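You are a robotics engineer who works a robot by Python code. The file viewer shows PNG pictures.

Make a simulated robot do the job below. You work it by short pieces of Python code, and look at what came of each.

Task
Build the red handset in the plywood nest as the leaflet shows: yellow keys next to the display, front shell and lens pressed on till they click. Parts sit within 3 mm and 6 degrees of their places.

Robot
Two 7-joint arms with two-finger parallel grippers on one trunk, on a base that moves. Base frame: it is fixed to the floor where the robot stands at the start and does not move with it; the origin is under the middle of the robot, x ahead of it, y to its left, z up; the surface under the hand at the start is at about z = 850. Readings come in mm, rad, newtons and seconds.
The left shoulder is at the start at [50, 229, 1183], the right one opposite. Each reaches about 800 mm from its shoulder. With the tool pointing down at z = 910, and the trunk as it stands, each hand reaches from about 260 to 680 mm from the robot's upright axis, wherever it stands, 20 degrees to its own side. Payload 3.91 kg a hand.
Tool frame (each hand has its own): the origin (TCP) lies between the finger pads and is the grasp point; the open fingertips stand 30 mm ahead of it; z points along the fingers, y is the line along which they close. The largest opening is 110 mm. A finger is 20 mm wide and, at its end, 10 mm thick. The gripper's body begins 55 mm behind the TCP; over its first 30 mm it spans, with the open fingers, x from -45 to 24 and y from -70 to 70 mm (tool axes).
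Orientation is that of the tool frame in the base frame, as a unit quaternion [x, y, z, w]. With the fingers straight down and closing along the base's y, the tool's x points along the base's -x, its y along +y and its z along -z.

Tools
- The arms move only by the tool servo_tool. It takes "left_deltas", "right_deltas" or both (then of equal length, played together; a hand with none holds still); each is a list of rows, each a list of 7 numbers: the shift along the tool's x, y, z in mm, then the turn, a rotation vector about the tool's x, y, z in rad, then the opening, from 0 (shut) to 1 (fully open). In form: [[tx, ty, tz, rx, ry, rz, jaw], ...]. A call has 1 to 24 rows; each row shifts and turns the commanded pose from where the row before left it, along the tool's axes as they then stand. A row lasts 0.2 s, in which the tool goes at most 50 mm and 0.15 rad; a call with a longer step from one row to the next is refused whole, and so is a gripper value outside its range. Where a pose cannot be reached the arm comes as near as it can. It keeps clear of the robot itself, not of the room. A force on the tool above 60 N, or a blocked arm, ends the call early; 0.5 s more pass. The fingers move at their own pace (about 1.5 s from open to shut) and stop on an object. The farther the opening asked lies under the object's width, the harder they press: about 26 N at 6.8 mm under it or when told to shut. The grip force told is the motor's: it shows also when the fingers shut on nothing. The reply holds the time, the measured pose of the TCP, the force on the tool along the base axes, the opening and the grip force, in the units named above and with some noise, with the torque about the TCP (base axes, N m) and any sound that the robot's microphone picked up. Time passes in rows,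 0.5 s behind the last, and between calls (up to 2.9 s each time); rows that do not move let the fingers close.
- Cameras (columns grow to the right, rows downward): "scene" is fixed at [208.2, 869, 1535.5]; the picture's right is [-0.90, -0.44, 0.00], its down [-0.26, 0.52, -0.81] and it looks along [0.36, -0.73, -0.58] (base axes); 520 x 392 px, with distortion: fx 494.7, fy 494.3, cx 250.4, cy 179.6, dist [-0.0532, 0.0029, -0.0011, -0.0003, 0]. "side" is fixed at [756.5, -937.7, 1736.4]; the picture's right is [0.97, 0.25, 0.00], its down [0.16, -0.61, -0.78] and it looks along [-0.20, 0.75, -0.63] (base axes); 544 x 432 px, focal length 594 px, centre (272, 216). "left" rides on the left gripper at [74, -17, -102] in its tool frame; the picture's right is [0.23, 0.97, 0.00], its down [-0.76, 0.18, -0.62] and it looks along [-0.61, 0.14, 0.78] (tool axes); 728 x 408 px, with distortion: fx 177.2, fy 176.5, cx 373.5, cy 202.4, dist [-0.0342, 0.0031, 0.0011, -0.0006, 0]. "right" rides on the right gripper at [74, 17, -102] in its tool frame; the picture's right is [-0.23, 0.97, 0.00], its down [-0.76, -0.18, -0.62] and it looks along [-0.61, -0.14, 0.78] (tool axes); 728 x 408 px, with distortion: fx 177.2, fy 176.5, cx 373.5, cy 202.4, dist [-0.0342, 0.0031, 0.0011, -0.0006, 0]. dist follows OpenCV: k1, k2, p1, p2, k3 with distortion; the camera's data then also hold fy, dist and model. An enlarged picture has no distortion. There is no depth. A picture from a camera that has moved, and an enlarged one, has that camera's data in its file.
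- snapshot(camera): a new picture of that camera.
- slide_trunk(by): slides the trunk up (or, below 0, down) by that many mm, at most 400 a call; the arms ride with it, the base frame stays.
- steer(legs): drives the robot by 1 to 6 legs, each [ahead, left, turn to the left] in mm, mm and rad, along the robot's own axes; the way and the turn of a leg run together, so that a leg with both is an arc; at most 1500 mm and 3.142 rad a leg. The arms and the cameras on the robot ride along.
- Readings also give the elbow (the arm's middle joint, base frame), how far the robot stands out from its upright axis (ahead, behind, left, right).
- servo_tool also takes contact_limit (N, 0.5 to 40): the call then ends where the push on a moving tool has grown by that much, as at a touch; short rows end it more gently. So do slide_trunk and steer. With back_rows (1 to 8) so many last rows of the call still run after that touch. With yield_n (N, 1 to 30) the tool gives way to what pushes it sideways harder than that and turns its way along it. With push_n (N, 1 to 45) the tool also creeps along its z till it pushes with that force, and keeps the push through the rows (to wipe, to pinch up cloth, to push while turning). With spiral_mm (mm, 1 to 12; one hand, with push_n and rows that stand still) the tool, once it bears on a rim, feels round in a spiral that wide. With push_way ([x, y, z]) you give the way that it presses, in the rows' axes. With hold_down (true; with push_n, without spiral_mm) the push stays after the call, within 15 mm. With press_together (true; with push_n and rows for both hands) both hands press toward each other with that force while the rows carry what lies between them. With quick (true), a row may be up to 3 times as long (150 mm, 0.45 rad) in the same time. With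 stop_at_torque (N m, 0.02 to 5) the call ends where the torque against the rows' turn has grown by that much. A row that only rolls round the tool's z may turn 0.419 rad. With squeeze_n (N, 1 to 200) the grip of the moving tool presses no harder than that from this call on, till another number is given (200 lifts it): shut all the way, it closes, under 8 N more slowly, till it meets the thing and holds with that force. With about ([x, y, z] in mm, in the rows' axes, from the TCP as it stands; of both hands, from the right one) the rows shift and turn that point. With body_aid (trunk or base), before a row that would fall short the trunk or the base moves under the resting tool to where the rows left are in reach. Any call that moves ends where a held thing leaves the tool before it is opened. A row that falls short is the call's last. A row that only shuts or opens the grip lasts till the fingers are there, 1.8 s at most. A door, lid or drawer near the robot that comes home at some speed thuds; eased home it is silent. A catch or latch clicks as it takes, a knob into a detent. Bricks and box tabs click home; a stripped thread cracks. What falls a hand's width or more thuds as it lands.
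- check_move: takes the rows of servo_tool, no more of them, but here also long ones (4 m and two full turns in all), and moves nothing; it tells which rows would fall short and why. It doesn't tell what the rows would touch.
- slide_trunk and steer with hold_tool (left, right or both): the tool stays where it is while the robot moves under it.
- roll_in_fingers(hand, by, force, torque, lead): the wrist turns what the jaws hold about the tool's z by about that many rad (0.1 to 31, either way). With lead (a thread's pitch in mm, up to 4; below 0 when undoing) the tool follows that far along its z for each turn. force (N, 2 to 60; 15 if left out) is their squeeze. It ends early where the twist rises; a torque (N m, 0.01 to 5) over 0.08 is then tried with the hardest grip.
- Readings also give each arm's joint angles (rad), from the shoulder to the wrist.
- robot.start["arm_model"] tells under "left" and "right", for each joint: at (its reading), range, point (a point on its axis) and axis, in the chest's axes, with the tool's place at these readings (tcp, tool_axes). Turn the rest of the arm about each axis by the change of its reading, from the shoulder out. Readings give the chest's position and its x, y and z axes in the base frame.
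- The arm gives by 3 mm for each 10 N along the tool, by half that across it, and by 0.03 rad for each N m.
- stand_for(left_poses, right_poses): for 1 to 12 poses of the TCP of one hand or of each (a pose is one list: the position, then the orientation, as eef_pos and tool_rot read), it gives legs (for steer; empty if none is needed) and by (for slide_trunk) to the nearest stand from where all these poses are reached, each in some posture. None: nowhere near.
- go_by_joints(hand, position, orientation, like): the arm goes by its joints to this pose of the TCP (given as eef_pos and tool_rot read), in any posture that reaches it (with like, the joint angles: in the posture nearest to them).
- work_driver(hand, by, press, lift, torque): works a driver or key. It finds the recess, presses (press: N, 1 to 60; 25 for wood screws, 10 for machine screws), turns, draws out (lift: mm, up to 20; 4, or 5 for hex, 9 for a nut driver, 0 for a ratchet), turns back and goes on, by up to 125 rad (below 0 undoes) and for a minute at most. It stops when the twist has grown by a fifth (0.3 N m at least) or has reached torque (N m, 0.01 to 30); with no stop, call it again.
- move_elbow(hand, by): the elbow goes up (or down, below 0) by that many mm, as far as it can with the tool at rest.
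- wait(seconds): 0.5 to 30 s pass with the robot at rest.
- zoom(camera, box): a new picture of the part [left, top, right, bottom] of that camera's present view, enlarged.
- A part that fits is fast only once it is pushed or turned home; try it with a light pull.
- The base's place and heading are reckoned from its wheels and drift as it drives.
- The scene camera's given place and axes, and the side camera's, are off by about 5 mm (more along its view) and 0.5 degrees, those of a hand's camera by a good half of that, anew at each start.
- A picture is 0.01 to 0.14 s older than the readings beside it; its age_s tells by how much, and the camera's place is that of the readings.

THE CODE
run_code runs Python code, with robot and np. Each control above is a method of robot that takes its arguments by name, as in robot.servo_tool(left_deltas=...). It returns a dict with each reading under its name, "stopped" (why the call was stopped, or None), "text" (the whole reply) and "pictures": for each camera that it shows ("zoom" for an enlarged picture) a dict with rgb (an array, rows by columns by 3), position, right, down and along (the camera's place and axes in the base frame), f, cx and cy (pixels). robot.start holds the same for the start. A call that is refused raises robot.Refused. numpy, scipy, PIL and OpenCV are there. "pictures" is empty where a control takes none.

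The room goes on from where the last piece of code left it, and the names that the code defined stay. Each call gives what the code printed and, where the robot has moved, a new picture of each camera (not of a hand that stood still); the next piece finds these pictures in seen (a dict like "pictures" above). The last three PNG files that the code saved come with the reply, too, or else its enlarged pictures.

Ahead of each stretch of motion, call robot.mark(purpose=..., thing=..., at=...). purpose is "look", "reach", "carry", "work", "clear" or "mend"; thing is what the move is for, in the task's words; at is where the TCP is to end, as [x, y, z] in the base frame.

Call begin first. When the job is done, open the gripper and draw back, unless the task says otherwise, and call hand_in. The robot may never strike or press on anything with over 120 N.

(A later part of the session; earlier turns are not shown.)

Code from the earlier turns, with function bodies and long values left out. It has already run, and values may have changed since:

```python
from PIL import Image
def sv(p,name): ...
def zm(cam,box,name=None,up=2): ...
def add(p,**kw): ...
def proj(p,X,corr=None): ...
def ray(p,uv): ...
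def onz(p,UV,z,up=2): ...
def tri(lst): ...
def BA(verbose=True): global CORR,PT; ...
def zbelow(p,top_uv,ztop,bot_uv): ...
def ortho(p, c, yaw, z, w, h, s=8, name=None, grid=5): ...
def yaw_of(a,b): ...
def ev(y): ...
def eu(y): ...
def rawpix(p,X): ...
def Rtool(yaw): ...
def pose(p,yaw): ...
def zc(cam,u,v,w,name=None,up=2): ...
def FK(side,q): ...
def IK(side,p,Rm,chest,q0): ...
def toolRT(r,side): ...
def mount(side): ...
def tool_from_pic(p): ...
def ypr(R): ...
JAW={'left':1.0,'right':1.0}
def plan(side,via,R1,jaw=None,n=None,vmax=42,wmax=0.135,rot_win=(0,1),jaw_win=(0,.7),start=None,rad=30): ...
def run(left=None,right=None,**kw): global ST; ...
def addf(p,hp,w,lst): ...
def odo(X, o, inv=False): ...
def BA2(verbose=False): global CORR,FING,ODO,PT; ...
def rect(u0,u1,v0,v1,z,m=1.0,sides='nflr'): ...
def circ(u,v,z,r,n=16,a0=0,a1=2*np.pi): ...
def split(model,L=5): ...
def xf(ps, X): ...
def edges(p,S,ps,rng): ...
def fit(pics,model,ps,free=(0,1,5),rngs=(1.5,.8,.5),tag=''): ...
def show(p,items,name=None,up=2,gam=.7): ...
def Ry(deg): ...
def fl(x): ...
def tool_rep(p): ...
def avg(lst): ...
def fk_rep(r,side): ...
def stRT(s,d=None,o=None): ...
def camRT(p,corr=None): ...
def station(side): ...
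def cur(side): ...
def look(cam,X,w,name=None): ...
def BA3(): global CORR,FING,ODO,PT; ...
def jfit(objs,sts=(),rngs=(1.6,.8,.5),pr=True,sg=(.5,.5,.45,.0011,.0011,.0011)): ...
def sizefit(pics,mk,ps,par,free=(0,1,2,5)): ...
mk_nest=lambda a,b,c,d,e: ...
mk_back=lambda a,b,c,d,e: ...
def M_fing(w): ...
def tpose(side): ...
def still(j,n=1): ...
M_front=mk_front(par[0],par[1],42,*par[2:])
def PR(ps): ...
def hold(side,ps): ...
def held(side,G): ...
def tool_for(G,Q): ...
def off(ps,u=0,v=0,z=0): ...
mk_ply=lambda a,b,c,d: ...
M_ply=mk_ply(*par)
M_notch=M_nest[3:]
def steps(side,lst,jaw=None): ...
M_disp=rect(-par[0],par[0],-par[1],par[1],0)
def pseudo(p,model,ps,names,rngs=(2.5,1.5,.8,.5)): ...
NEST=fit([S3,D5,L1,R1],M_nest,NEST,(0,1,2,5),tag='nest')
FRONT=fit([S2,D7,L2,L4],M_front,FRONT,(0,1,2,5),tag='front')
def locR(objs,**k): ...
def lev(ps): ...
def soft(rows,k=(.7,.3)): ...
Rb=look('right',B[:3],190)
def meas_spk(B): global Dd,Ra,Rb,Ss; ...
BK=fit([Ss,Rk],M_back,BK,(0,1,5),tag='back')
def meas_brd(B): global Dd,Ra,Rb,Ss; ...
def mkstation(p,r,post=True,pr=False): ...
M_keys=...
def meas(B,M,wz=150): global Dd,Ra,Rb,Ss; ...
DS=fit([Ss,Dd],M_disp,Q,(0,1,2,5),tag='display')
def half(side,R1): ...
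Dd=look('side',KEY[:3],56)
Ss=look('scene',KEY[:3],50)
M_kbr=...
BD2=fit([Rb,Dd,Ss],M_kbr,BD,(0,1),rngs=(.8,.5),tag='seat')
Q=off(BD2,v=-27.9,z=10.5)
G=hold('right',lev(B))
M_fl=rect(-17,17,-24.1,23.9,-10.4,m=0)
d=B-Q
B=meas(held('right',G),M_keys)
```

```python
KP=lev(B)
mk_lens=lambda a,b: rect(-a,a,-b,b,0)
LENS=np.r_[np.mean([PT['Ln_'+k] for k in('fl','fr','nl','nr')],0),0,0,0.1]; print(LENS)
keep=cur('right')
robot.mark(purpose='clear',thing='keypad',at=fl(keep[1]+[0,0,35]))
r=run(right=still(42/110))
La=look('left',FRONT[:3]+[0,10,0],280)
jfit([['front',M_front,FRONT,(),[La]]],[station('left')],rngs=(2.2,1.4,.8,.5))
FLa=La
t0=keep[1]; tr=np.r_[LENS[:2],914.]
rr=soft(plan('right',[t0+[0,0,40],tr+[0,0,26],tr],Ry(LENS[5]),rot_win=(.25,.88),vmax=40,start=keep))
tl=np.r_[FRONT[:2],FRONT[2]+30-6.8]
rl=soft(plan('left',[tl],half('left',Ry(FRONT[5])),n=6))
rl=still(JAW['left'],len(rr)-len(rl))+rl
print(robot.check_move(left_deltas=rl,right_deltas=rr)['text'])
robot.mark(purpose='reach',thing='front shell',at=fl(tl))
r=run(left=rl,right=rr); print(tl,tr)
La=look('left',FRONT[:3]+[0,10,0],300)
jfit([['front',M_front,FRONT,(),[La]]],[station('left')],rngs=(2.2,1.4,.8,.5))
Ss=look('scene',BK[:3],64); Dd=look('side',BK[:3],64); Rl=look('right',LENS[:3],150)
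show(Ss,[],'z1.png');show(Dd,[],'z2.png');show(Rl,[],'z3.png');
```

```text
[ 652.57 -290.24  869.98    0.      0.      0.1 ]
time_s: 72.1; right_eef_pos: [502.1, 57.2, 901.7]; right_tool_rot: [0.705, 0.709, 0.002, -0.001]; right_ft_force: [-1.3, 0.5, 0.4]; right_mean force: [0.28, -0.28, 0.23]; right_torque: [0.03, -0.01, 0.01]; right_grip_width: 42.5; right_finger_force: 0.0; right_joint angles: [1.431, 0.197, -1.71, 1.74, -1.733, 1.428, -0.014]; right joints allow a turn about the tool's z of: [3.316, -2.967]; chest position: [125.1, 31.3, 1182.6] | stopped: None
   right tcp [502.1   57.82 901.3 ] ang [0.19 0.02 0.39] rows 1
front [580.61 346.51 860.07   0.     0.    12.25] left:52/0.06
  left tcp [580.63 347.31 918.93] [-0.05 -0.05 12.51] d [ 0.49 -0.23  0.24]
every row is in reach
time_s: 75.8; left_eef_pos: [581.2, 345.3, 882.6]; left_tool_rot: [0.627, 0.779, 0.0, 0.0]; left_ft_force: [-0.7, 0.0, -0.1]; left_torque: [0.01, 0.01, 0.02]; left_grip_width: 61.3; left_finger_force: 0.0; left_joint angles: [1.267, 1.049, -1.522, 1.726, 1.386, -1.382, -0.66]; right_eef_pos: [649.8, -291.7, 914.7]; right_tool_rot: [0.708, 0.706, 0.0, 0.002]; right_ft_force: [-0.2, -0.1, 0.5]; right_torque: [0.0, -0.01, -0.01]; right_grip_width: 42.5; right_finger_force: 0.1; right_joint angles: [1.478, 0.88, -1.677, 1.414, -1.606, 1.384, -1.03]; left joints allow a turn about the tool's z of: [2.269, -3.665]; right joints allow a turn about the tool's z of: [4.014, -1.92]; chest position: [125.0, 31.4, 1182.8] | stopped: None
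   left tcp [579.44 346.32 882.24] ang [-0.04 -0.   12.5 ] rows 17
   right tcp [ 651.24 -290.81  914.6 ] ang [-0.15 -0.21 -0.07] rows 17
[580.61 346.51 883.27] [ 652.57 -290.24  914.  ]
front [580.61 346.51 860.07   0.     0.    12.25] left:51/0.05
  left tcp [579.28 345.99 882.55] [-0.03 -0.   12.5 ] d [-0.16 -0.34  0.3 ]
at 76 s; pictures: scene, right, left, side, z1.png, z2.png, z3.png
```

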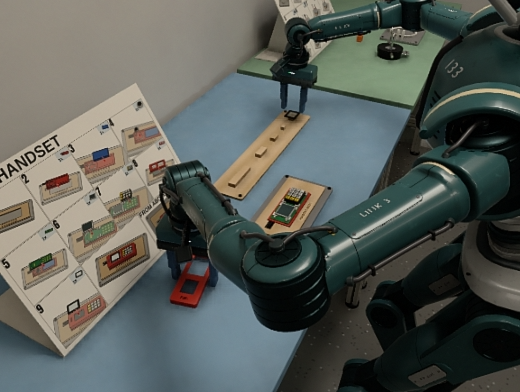

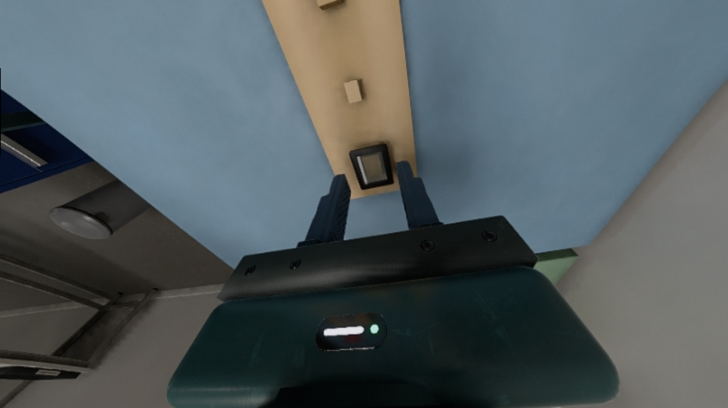

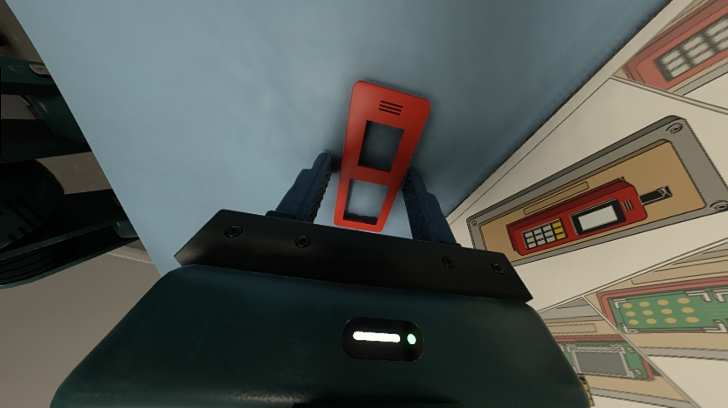

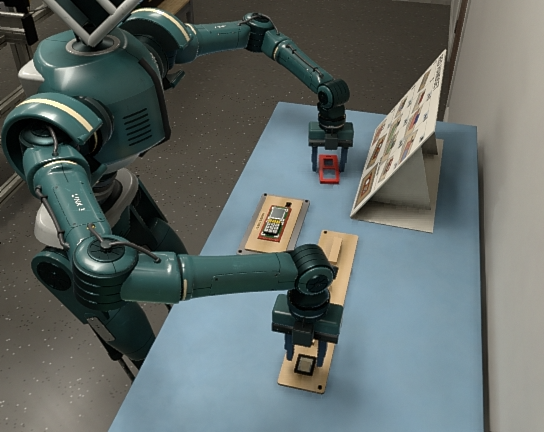

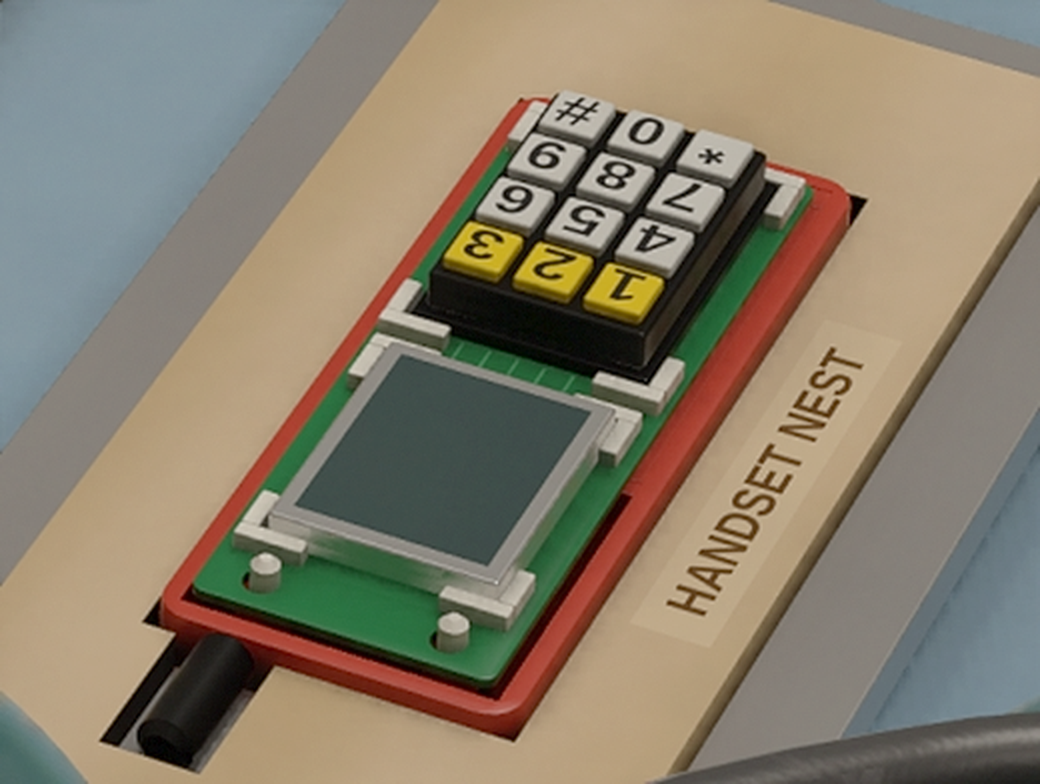

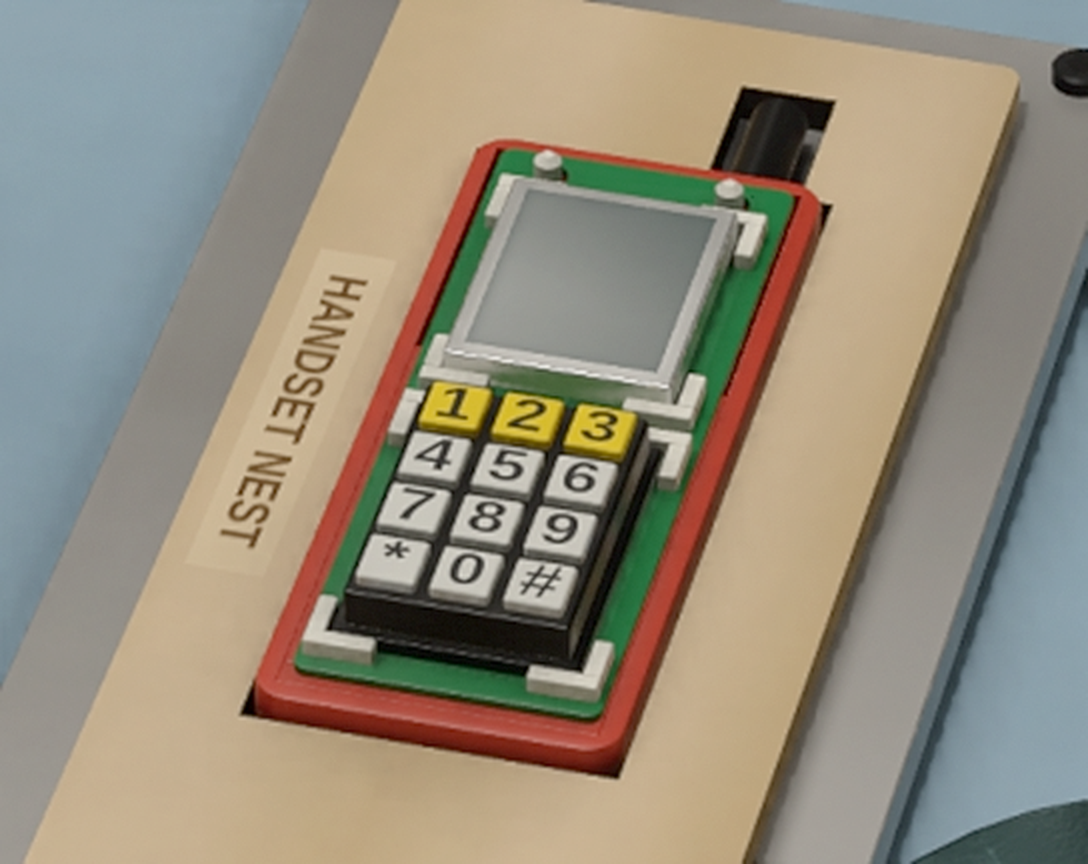

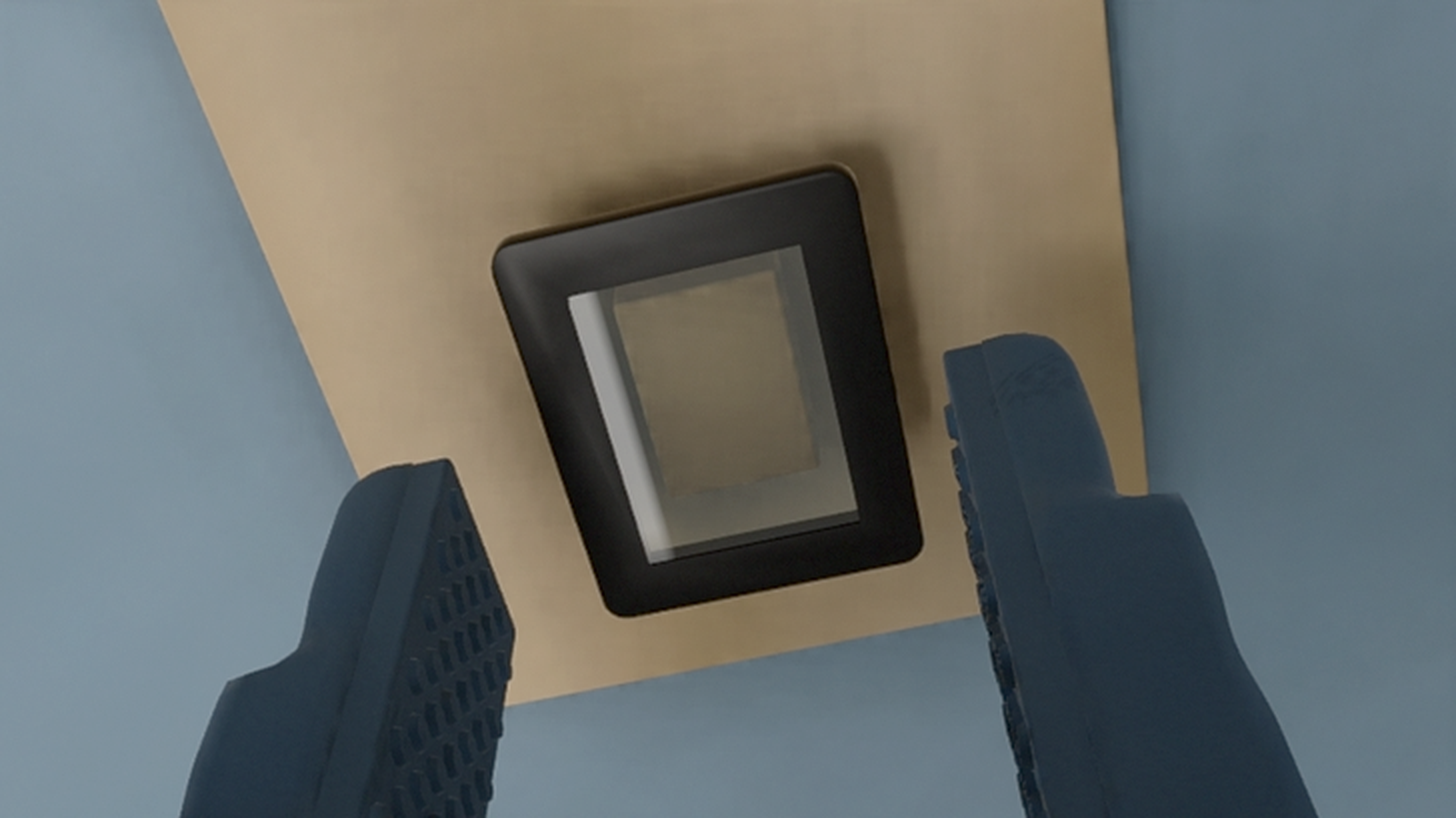

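```python
M_bk2=rect(-21.99,21.99,13.6,59,0,sides='nfl')
BK=fit([Ss,Dd],M_bk2,BK,(0,1),rngs=(.6,.4),tag='back')
KP=fit([Ss,Dd],M_keys,KP,(0,1,2,5),tag='keypad'); DS=fit([Ss,Dd],M_disp,DS,(0,1,2,5),tag='display')
M_bo=rect(-21,21,-57.4,57.4,-.2,m=3)
BD3=fit([Ss,Dd],M_bo,BD2,(0,1,5),rngs=(.8,.5),tag='board')
a=np.vstack([ortho(p,BK[:3],np.radians(BK[5]),BK[2],140,60,s=9) for p in (Ss,Dd)]); Image.fromarray(a).save('z1.png')
ortho(FLa,FRONT[:3],np.radians(FRONT[5]),FRONT[2],140,60,s=9,name='z2.png')
r=run(left=still(0,2),squeeze_n=200)
La=look('left',FRONT[:3]+[0,10,0],300); Df=look('side',FRONT[:3],56); Sf=look('scene',FRONT[:3],80)
B,=jfit([['front',M_front,held('left',(np.eye(3),np.array([0,0,0.])))*[1,0,0,0,0,0]+FRONT*[0,1,1,1,1,1],(0,1,5),[La,Df,Sf]]],[station('left')],rngs=(2.2,1.4,.8,.5))
G=hold('left',B); print(G[1])
```

```text
back [501.92  85.04 866.26   0.     0.     0.12] n 45 / 52 med|r| 0.02
keypad [502.3   57.03 878.56   0.     0.     0.14] n 94 / 96 med|r| 0.04
display [501.83 110.64 873.16   0.     0.     0.07] n 48 / 48 med|r| 0.04
board [502.4   85.5  868.02   0.     0.     0.27] n 114 / 116 med|r| 0.09
time_s: 76.8; left_eef_pos: [581.2, 345.2, 882.7]; left_tool_rot: [0.628, 0.778, 0.002, -0.002]; left_ft_force: [0.4, 0.2, -0.2]; left_mean force: [0.2, 0.19, 0.38]; left_torque: [-0.01, -0.08, 0.04]; left_grip_width: 49.4; left_finger_force: 25.4; left_joint angles: [1.269, 1.045, -1.524, 1.726, 1.384, -1.389, -0.661]; left joints allow a turn about the tool's z of: [2.269, -3.665]; chest position: [125.1, 31.3, 1182.8] | stopped: None
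   left tcp [579.39 346.13 882.45] ang [ 0.31  0.03 12.26] rows 2
front [579.08 346.25 860.07   0.     0.    12.19] left:52/0.06 side:52/0.10 scene:44/0.03
  left tcp [579.18 346.02 882.65] [ 0.32  0.03 12.26] d [-0.21 -0.11  0.2 ]
[ 0.12 -0.04 22.59]
at 77 s; pictures: scene, left, side, z1.png, z2.png
```

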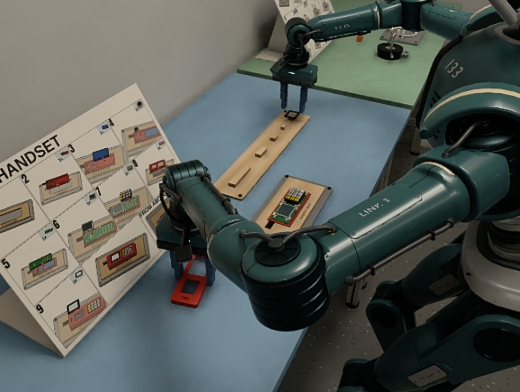

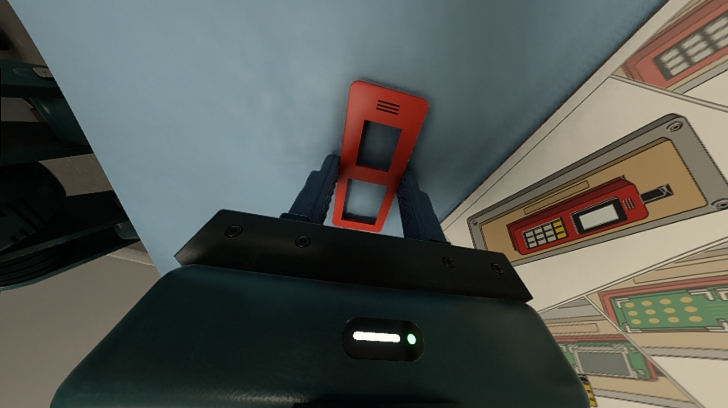

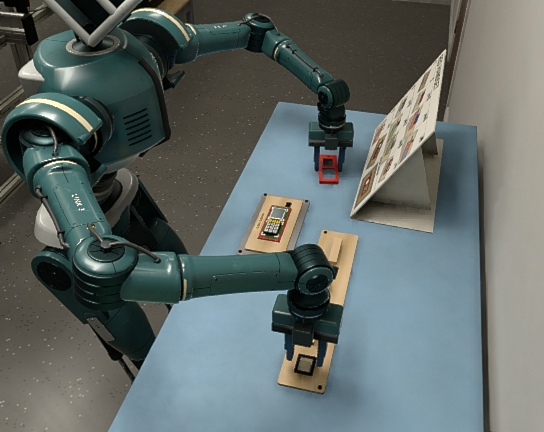

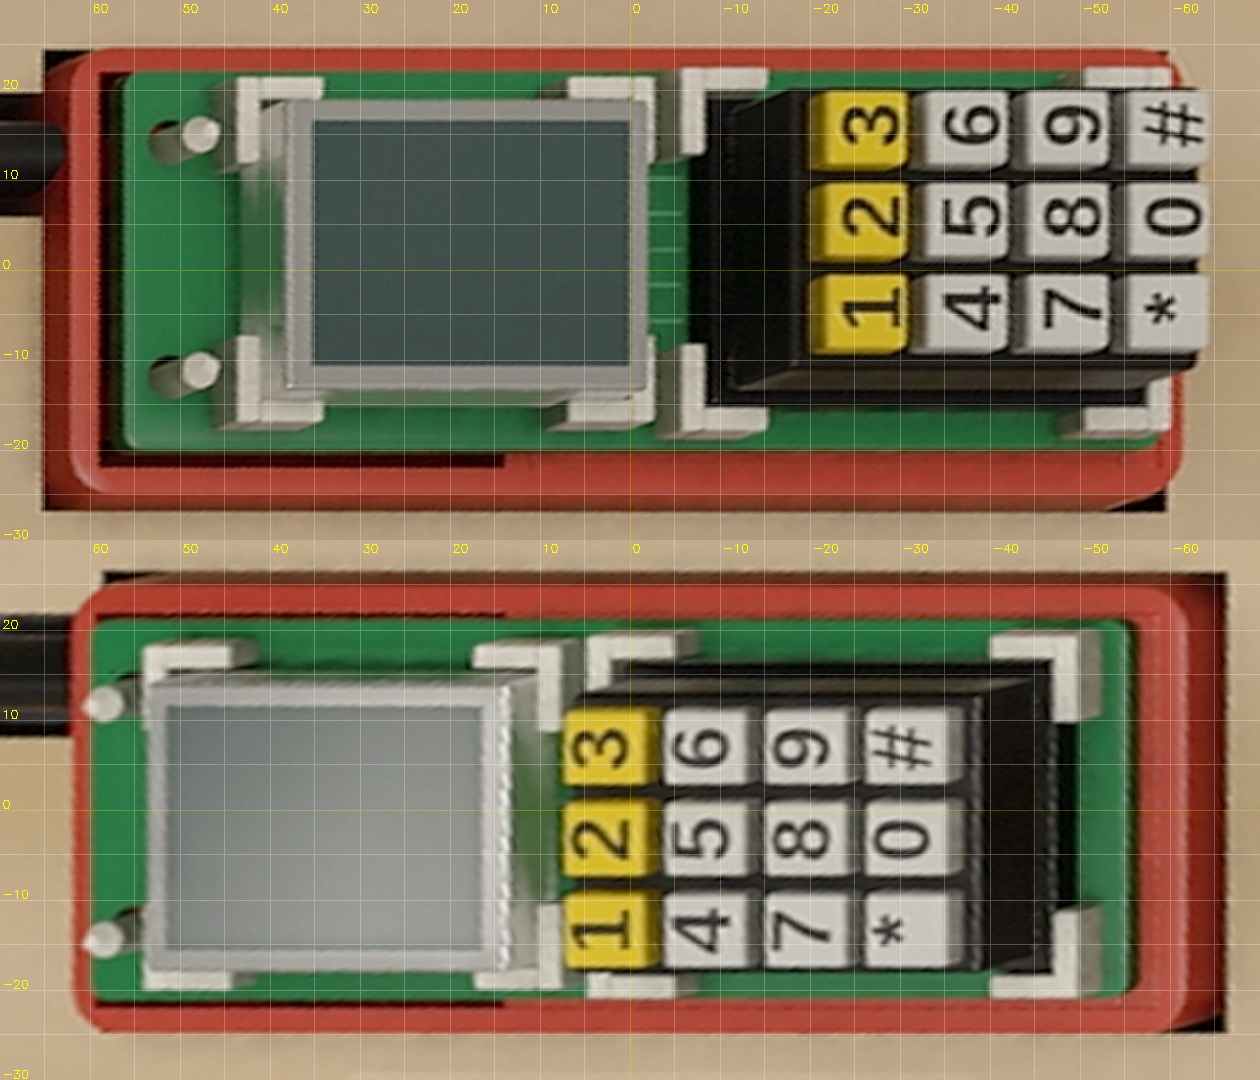

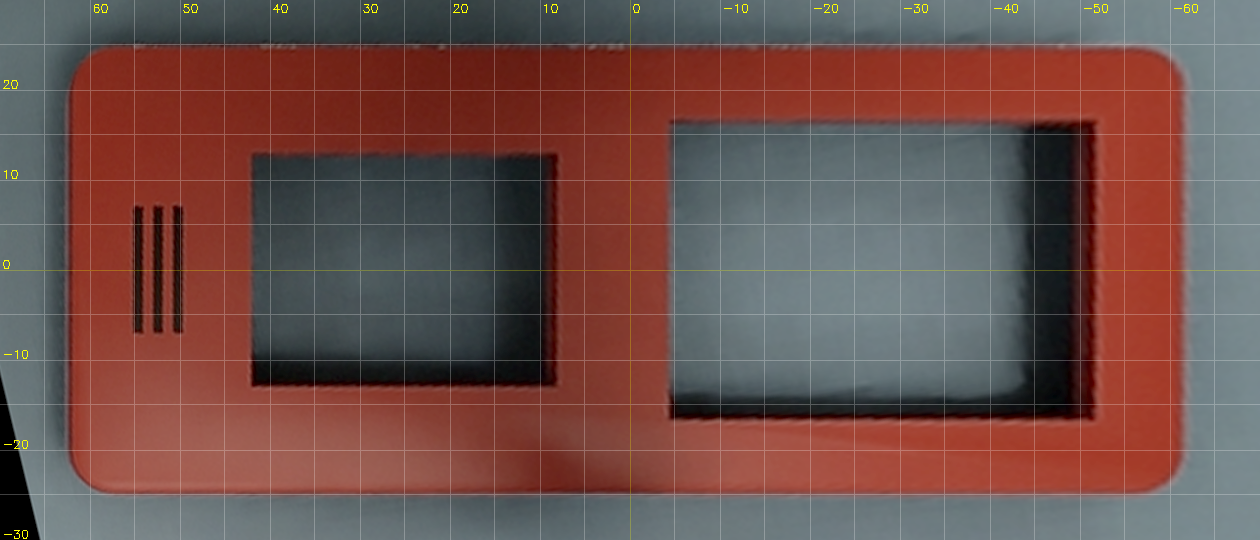

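```python
Q=np.r_[502.05,85.04,876.9,0,0,.15]
Rt,tt=tool_for(G,off(Q,z=10)); t0=cur('left')[1]
robot.mark(purpose='carry',thing='front shell',at=fl(tt-[0,0,10]))
r=run(left=soft(plan('left',[t0+[0,0,60],tt+[0,0,40],tt],Rt,vmax=36,rot_win=(.15,.8)))); print(tt)
def measL(B):
    global La,Lb,Dd
    La=look('left',NEST[:3]+[0,35,0],440); Lb=look('left',B[:3]+[0,5,0],230); Dd=look('side',B[:3],64)
    B,_=jfit([['front',M_front,B,(0,1,2,3,4,5),[Lb,Dd]],['nest',M_ply+M_notch[1:],NEST,(),[La]]],[station('left')],rngs=(2.2,1.4,.8,.5))
    print('off',B-Q,'in hand',hold('left',B)[1]); return B
B=measL(held('left',G))
show(Lb,[(M_front,B),(M_keys,KP)],'z1.png');show(Dd,[(M_front,B)],'z2.png');
```

```text
time_s: 80.1; left_eef_pos: [503.7, 85.0, 908.3]; left_tool_rot: [0.706, 0.708, 0.001, -0.002]; left_ft_force: [0.7, -0.5, -0.2]; left_torque: [0.0, 0.0, -0.01]; left_grip_width: 49.4; left_finger_force: 26.3; left_joint angles: [1.309, 0.464, -1.562, 1.927, 1.314, -1.555, -0.103]; left joints allow a turn about the tool's z of: [2.793, -3.316]; chest position: [126.5, 30.3, 1183.0] | stopped: None
   left tcp [503.09  84.96 907.92] ang [0.22 0.07 0.22] rows 15
[502.1   84.79 909.48]
front [503.11  85.34 886.45   0.02   0.14   0.13] left:52/0.04 side:50/0.05
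nest [501.97  84.54 863.29   0.     0.     0.06] left:81/0.02
  left tcp [503.17  84.93 908.65] [0.21 0.07 0.23] d [ 0.08 -0.03  0.73]
off [ 1.06  0.3   9.55  0.02  0.14 -0.02] in hand [ 0.33 -0.03 22.19]
at 80 s; pictures: scene, left, side, z1.png, z2.png
```

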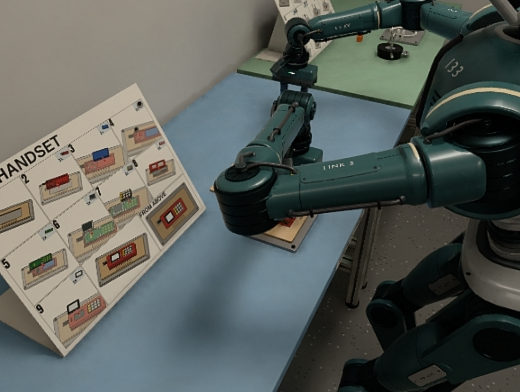

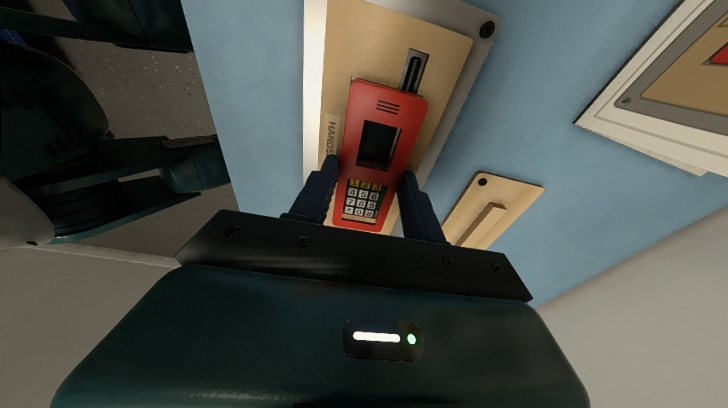

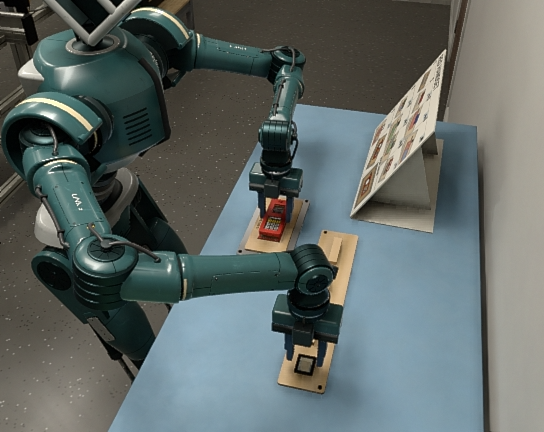

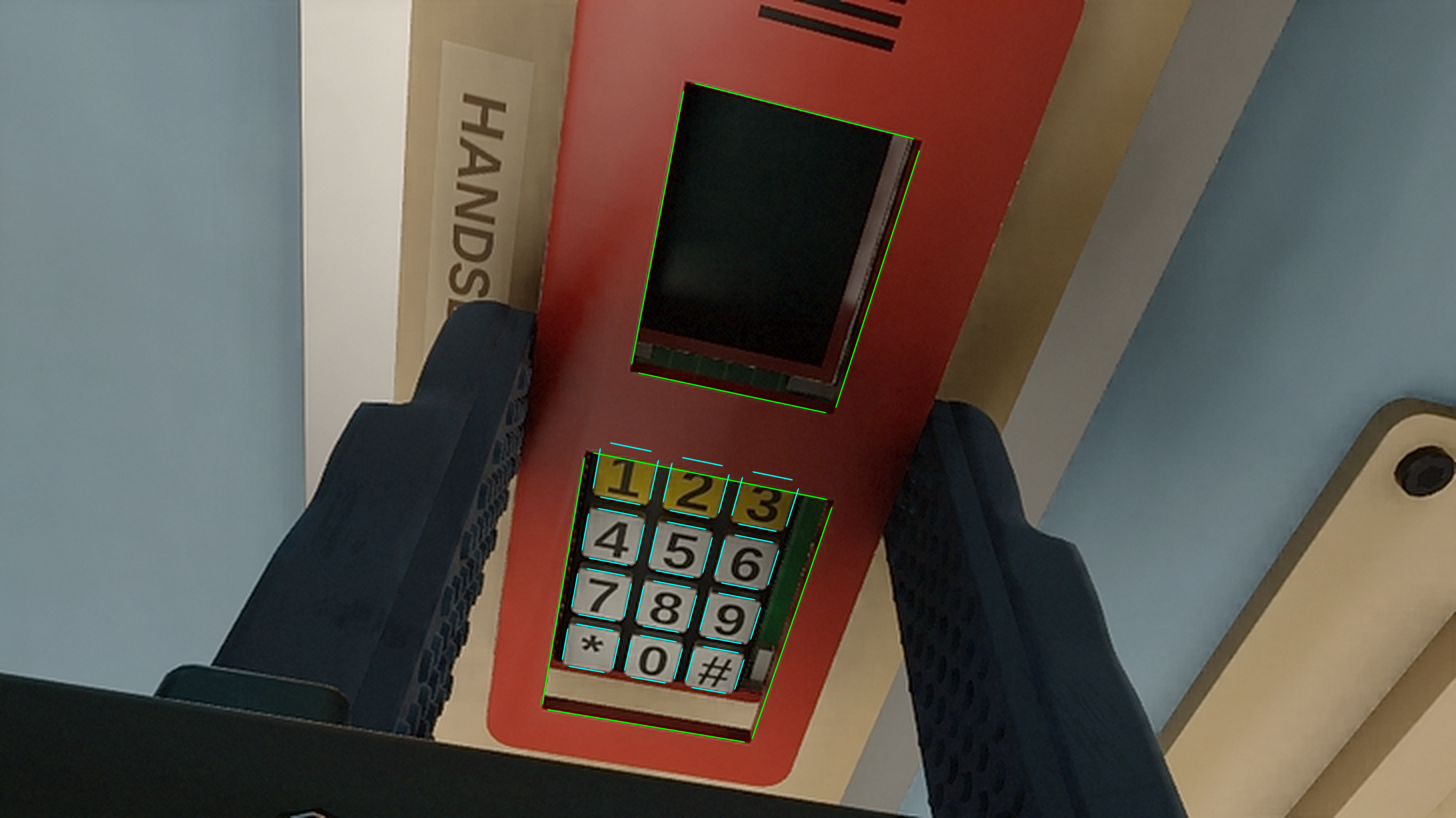

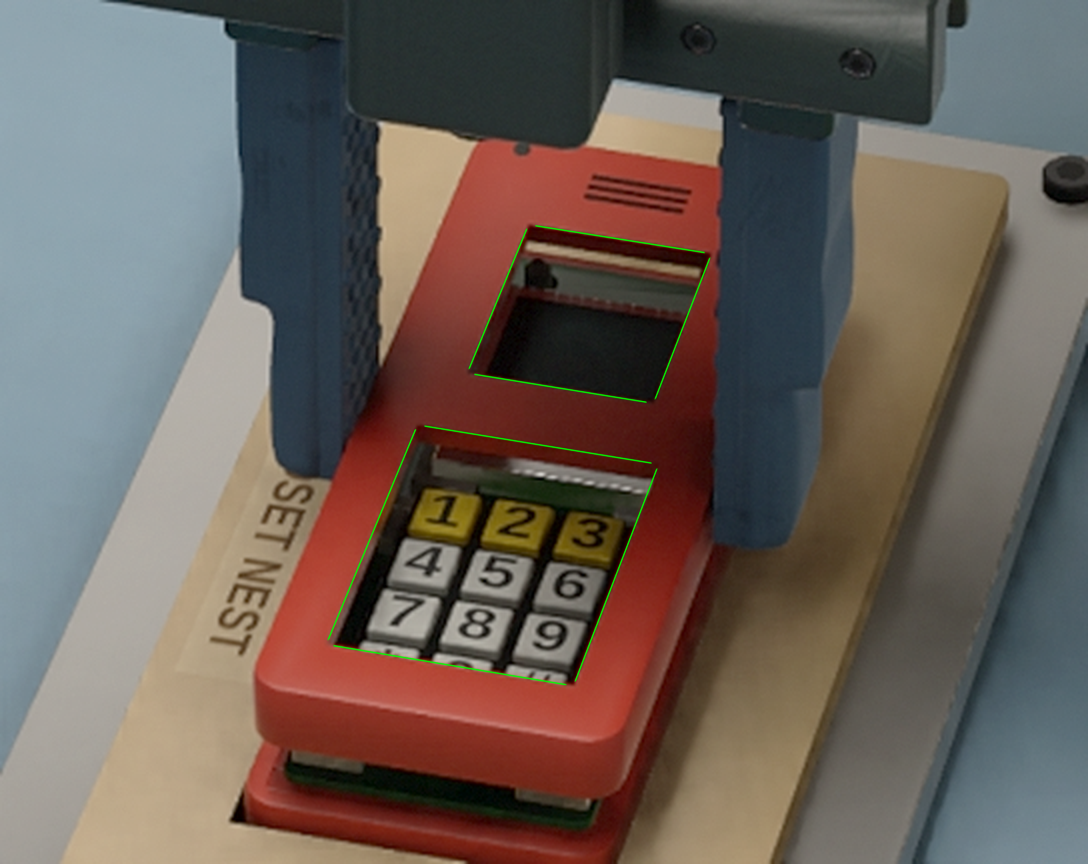

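```python
G=hold('left',B)
r=run(left=steps('left',[(-.5,-.15,-1.4,0),(-.35,-.1,-1.8,0),(0,0,-1.6,0),(0,0,-1.2,0),(0,0,-.7,0)]),contact_limit=4)
B=measL(held('left',G))
show(Lb,[],'z1.png',up=1);show(Dd,[],'z2.png');
```

```text
time_s: 81.3; left_eef_pos: [502.7, 84.2, 904.7]; left_tool_rot: [0.706, 0.708, 0.001, -0.002]; left_ft_force: [0.2, 0.0, -0.3]; left_torque: [-0.04, 0.02, 0.03]; left_grip_width: 49.4; left_finger_force: 25.5; left_joint angles: [1.3, 0.463, -1.569, 1.923, 1.304, -1.548, -0.103]; left joints allow a turn about the tool's z of: [2.967, -3.316]; chest position: [126.5, 30.2, 1183.0] | stopped: None
   left tcp [502.1   84.72 903.37] ang [0.25 0.11 0.2 ] rows 5
front [502.52  84.73 880.93   0.    -0.25   0.15] left:52/0.02 side:52/0.04
nest [501.97  84.54 863.29   0.     0.     0.06] left:76/0.03
  left tcp [502.58  84.48 903.44] [0.25 0.08 0.21] d [ 0.47 -0.24  0.07]
off [ 0.47 -0.31  4.03  0.   -0.25  0.  ] in hand [ 0.15 -0.02 22.51]
at 81 s; pictures: scene, left, side, z1.png, z2.png
```

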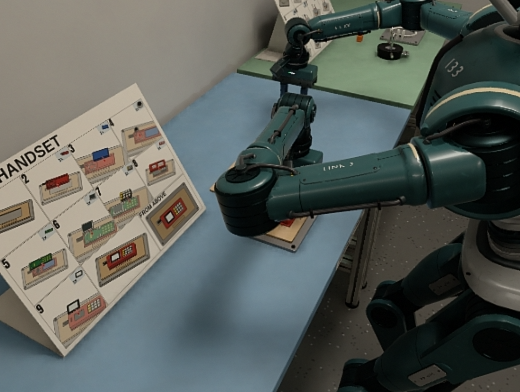

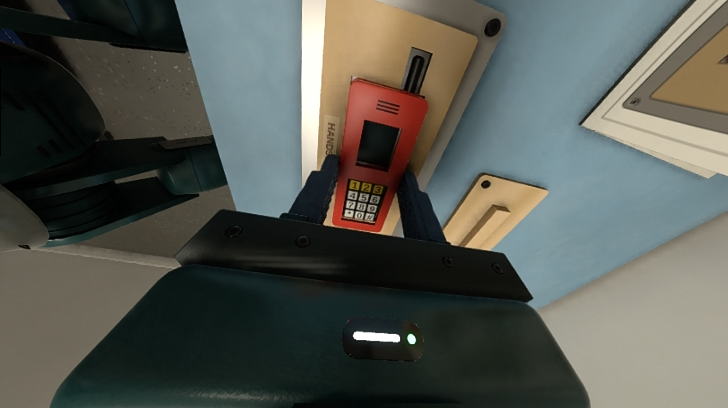

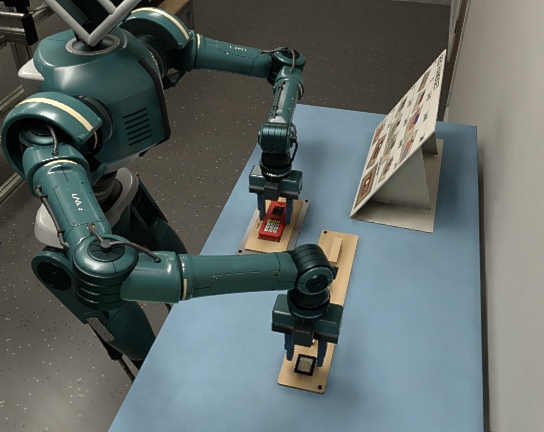

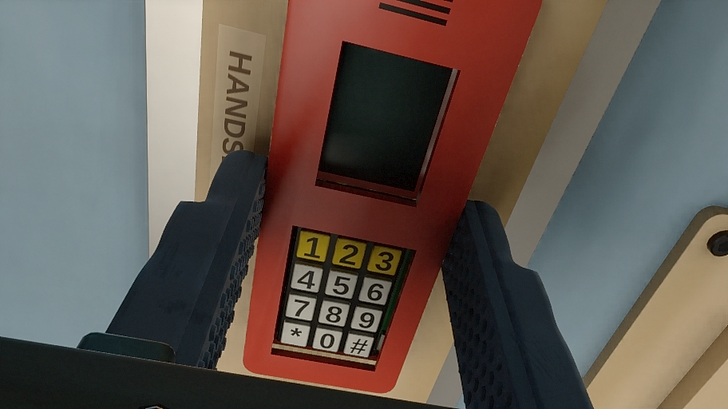

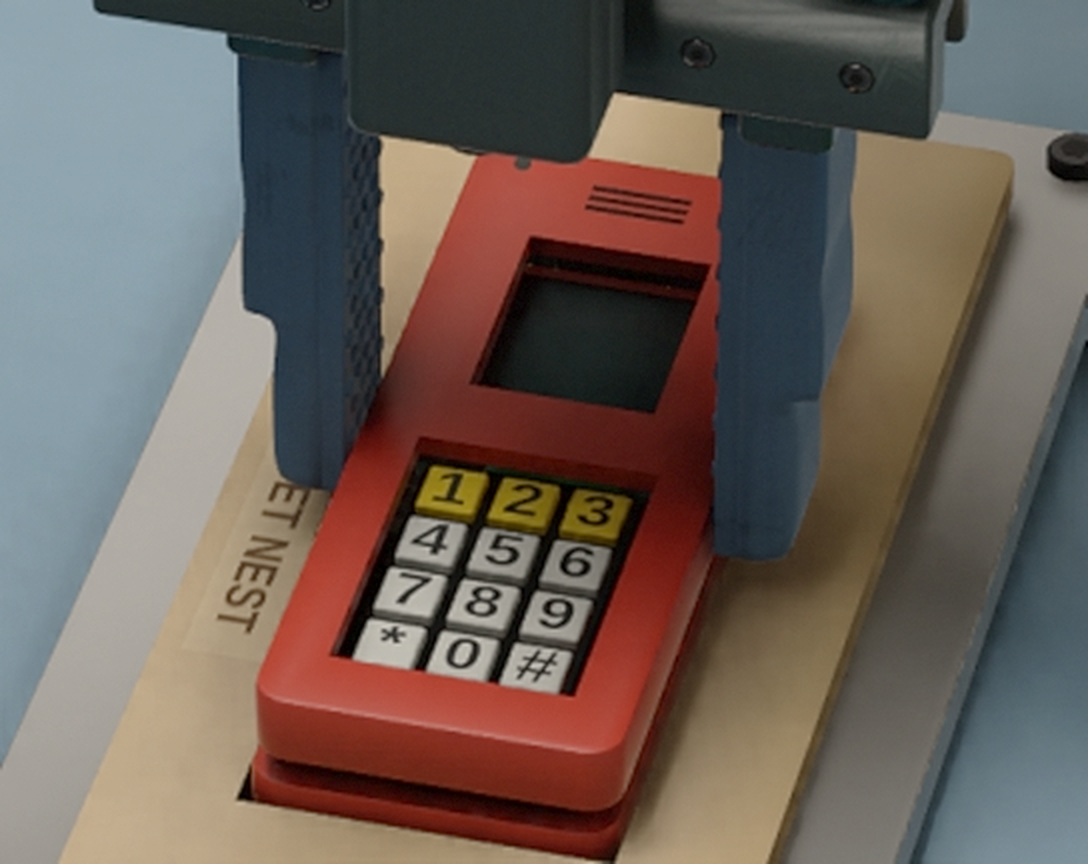

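```python
r=run(left=steps('left',[(-.3,.2,-1.,0),(0,0,-1.1,0),(0,0,-1.1,0),(0,0,-1.,0),(0,0,-.8,0)]),contact_limit=6)
B=measL(held('left',G))
show(Lb,[],'z1.png',up=1);show(Dd,[],'z2.png');
```

```text
time_s: 82.7; left_eef_pos: [503.3, 83.2, 899.4]; left_tool_rot: [0.706, 0.708, 0.002, -0.001]; left_ft_force: [-0.2, 0.4, 2.8]; left_torque: [-0.03, -0.02, -0.03]; left_grip_width: 49.4; left_finger_force: 25.8; left_joint angles: [1.293, 0.463, -1.574, 1.92, 1.293, -1.541, -0.105]; left joints allow a turn about the tool's z of: [2.967, -3.316]; chest position: [126.3, 30.2, 1183.0]; heard: snap | stopped: None
   left tcp [502.46  84.61 899.16] ang [ 0.24 -0.02  0.22] rows 5
front [502.38  84.96 876.95   0.02  -0.19   0.14] left:52/0.02 side:52/0.04
nest [501.97  84.54 863.29   0.     0.     0.06] left:77/0.02
  left tcp [502.39  84.63 899.35] [ 0.24 -0.02  0.21] d [-0.07  0.01  0.19]
off [ 0.33 -0.08  0.05  0.02 -0.19 -0.01] in hand [ 0.23 -0.01 22.4 ]
at 83 s; pictures: scene, left, side, z1.png, z2.png
```

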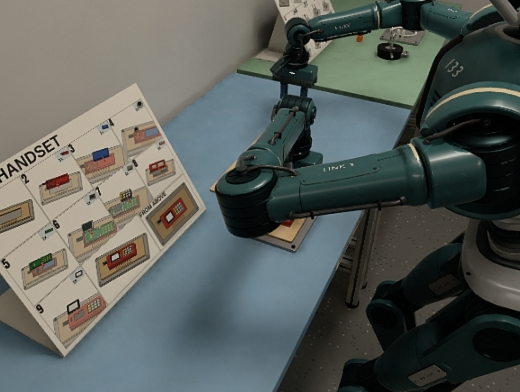

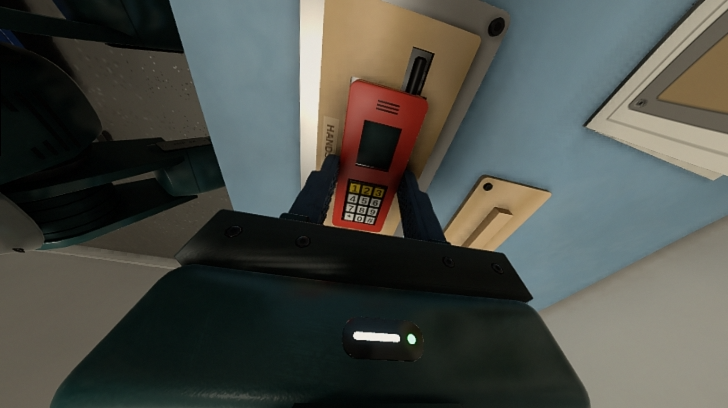

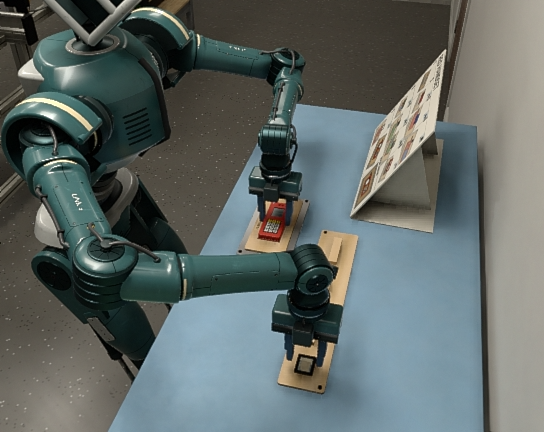

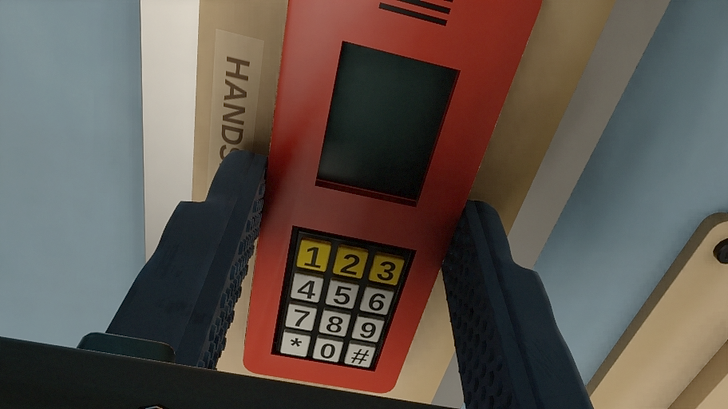

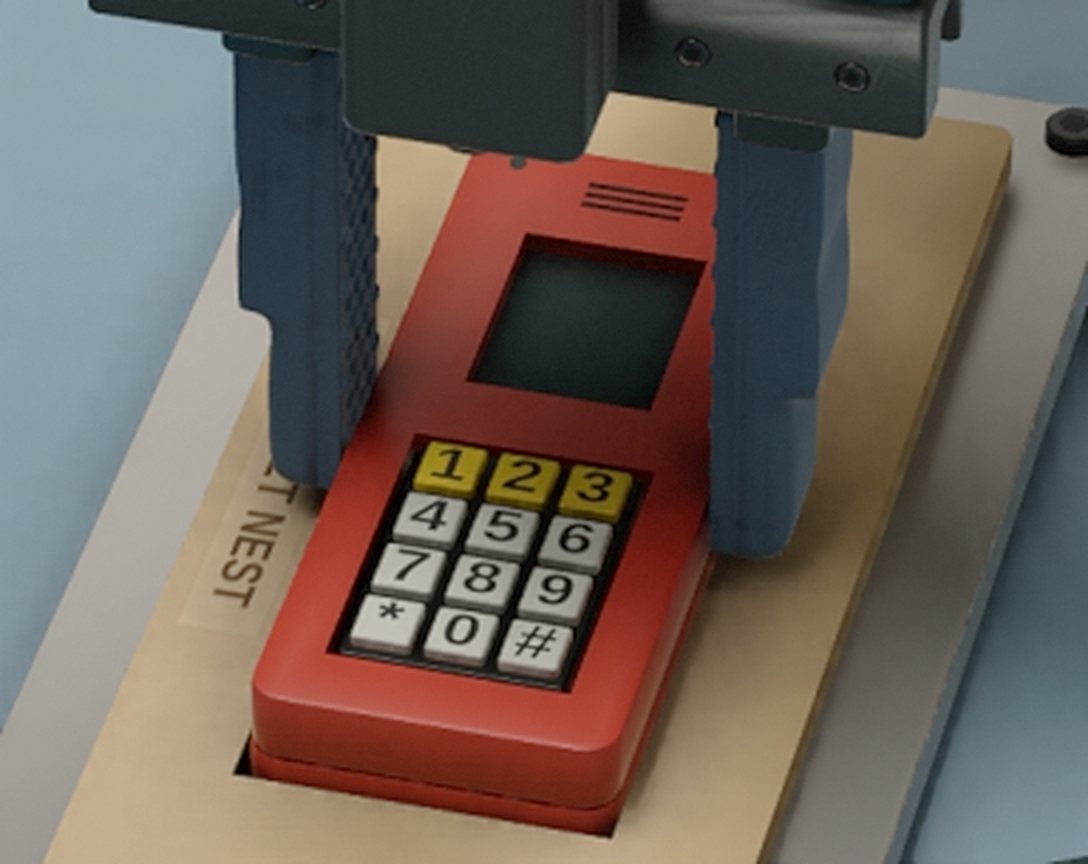

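```python
Dd0=look('side',NEST[:3]+[0,-45,5],46)
robot.mark(purpose='work',thing='front shell',at=fl(cur('left')[1]))
r=run(left=steps('left',[(0,0,-1.,0),(0,0,-1.,0),(0,0,-.6,0)]),contact_limit=14)
B=measL(held('left',G))
r=run(left=steps('left',[(0,0,2.,0),(0,0,2.,0),(0,0,1.2,0),(0,0,.6,0)]))
B=measL(held('left',G))
Dd1=look('side',NEST[:3]+[0,-45,5],46)
Image.fromarray(np.hstack([show(Dd0,[],up=1),show(Dd1,[],up=1)])).save('z1.png')
```

```text
time_s: 83.6; left_eef_pos: [503.3, 83.2, 899.3]; left_tool_rot: [0.706, 0.708, 0.002, -0.001]; left_ft_force: [-1.6, 2.3, 9.4]; left_torque: [0.06, 0.03, -0.01]; left_grip_width: 49.4; left_finger_force: 25.8; left_joint angles: [1.292, 0.463, -1.574, 1.92, 1.292, -1.541, -0.105]; left joints allow a turn about the tool's z of: [2.967, -3.316]; chest position: [126.4, 30.9, 1184.0] | stopped: None
   left tcp [502.5   84.86 899.37] ang [ 0.25 -0.05  0.22] rows 3
front [502.39  84.99 876.85  -0.02  -0.25   0.13] left:52/0.02 side:52/0.04
nest [501.97  84.54 863.29   0.     0.     0.06] left:72/0.03
  left tcp [502.38  84.67 899.26] [ 0.23 -0.05  0.21] d [-0.12 -0.18 -0.11]
off [ 0.34 -0.05 -0.05 -0.02 -0.25 -0.02] in hand [ 0.23 -0.02 22.41]
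time_s: 84.5; left_eef_pos: [502.9, 83.7, 899.9]; left_tool_rot: [0.707, 0.708, 0.0, -0.001]; left_ft_force: [-0.8, -2.3, -2.2]; left_torque: [-0.09, -0.06, 0.0]; left_grip_width: 49.4; left_finger_force: 26.0; left_joint angles: [1.292, 0.466, -1.571, 1.925, 1.295, -1.541, -0.105]; left joints allow a turn about the tool's z of: [2.967, -3.316]; chest position: [126.2, 31.1, 1184.1] | stopped: None
   left tcp [502.07  85.42 899.83] ang [0.08 0.06 0.16] rows 4
front [501.97  85.41 877.37  -0.17  -0.14   0.14] left:52/0.02 side:52/0.04
nest [501.97  84.54 863.29   0.     0.     0.06] left:75/0.04
  left tcp [502.    85.17 899.8 ] [0.07 0.07 0.2 ] d [-0.07 -0.26 -0.03]
off [-0.08  0.37  0.47 -0.17 -0.14 -0.01] in hand [ 0.22 -0.   22.42]
at 85 s; pictures: scene, side, z1.png
```

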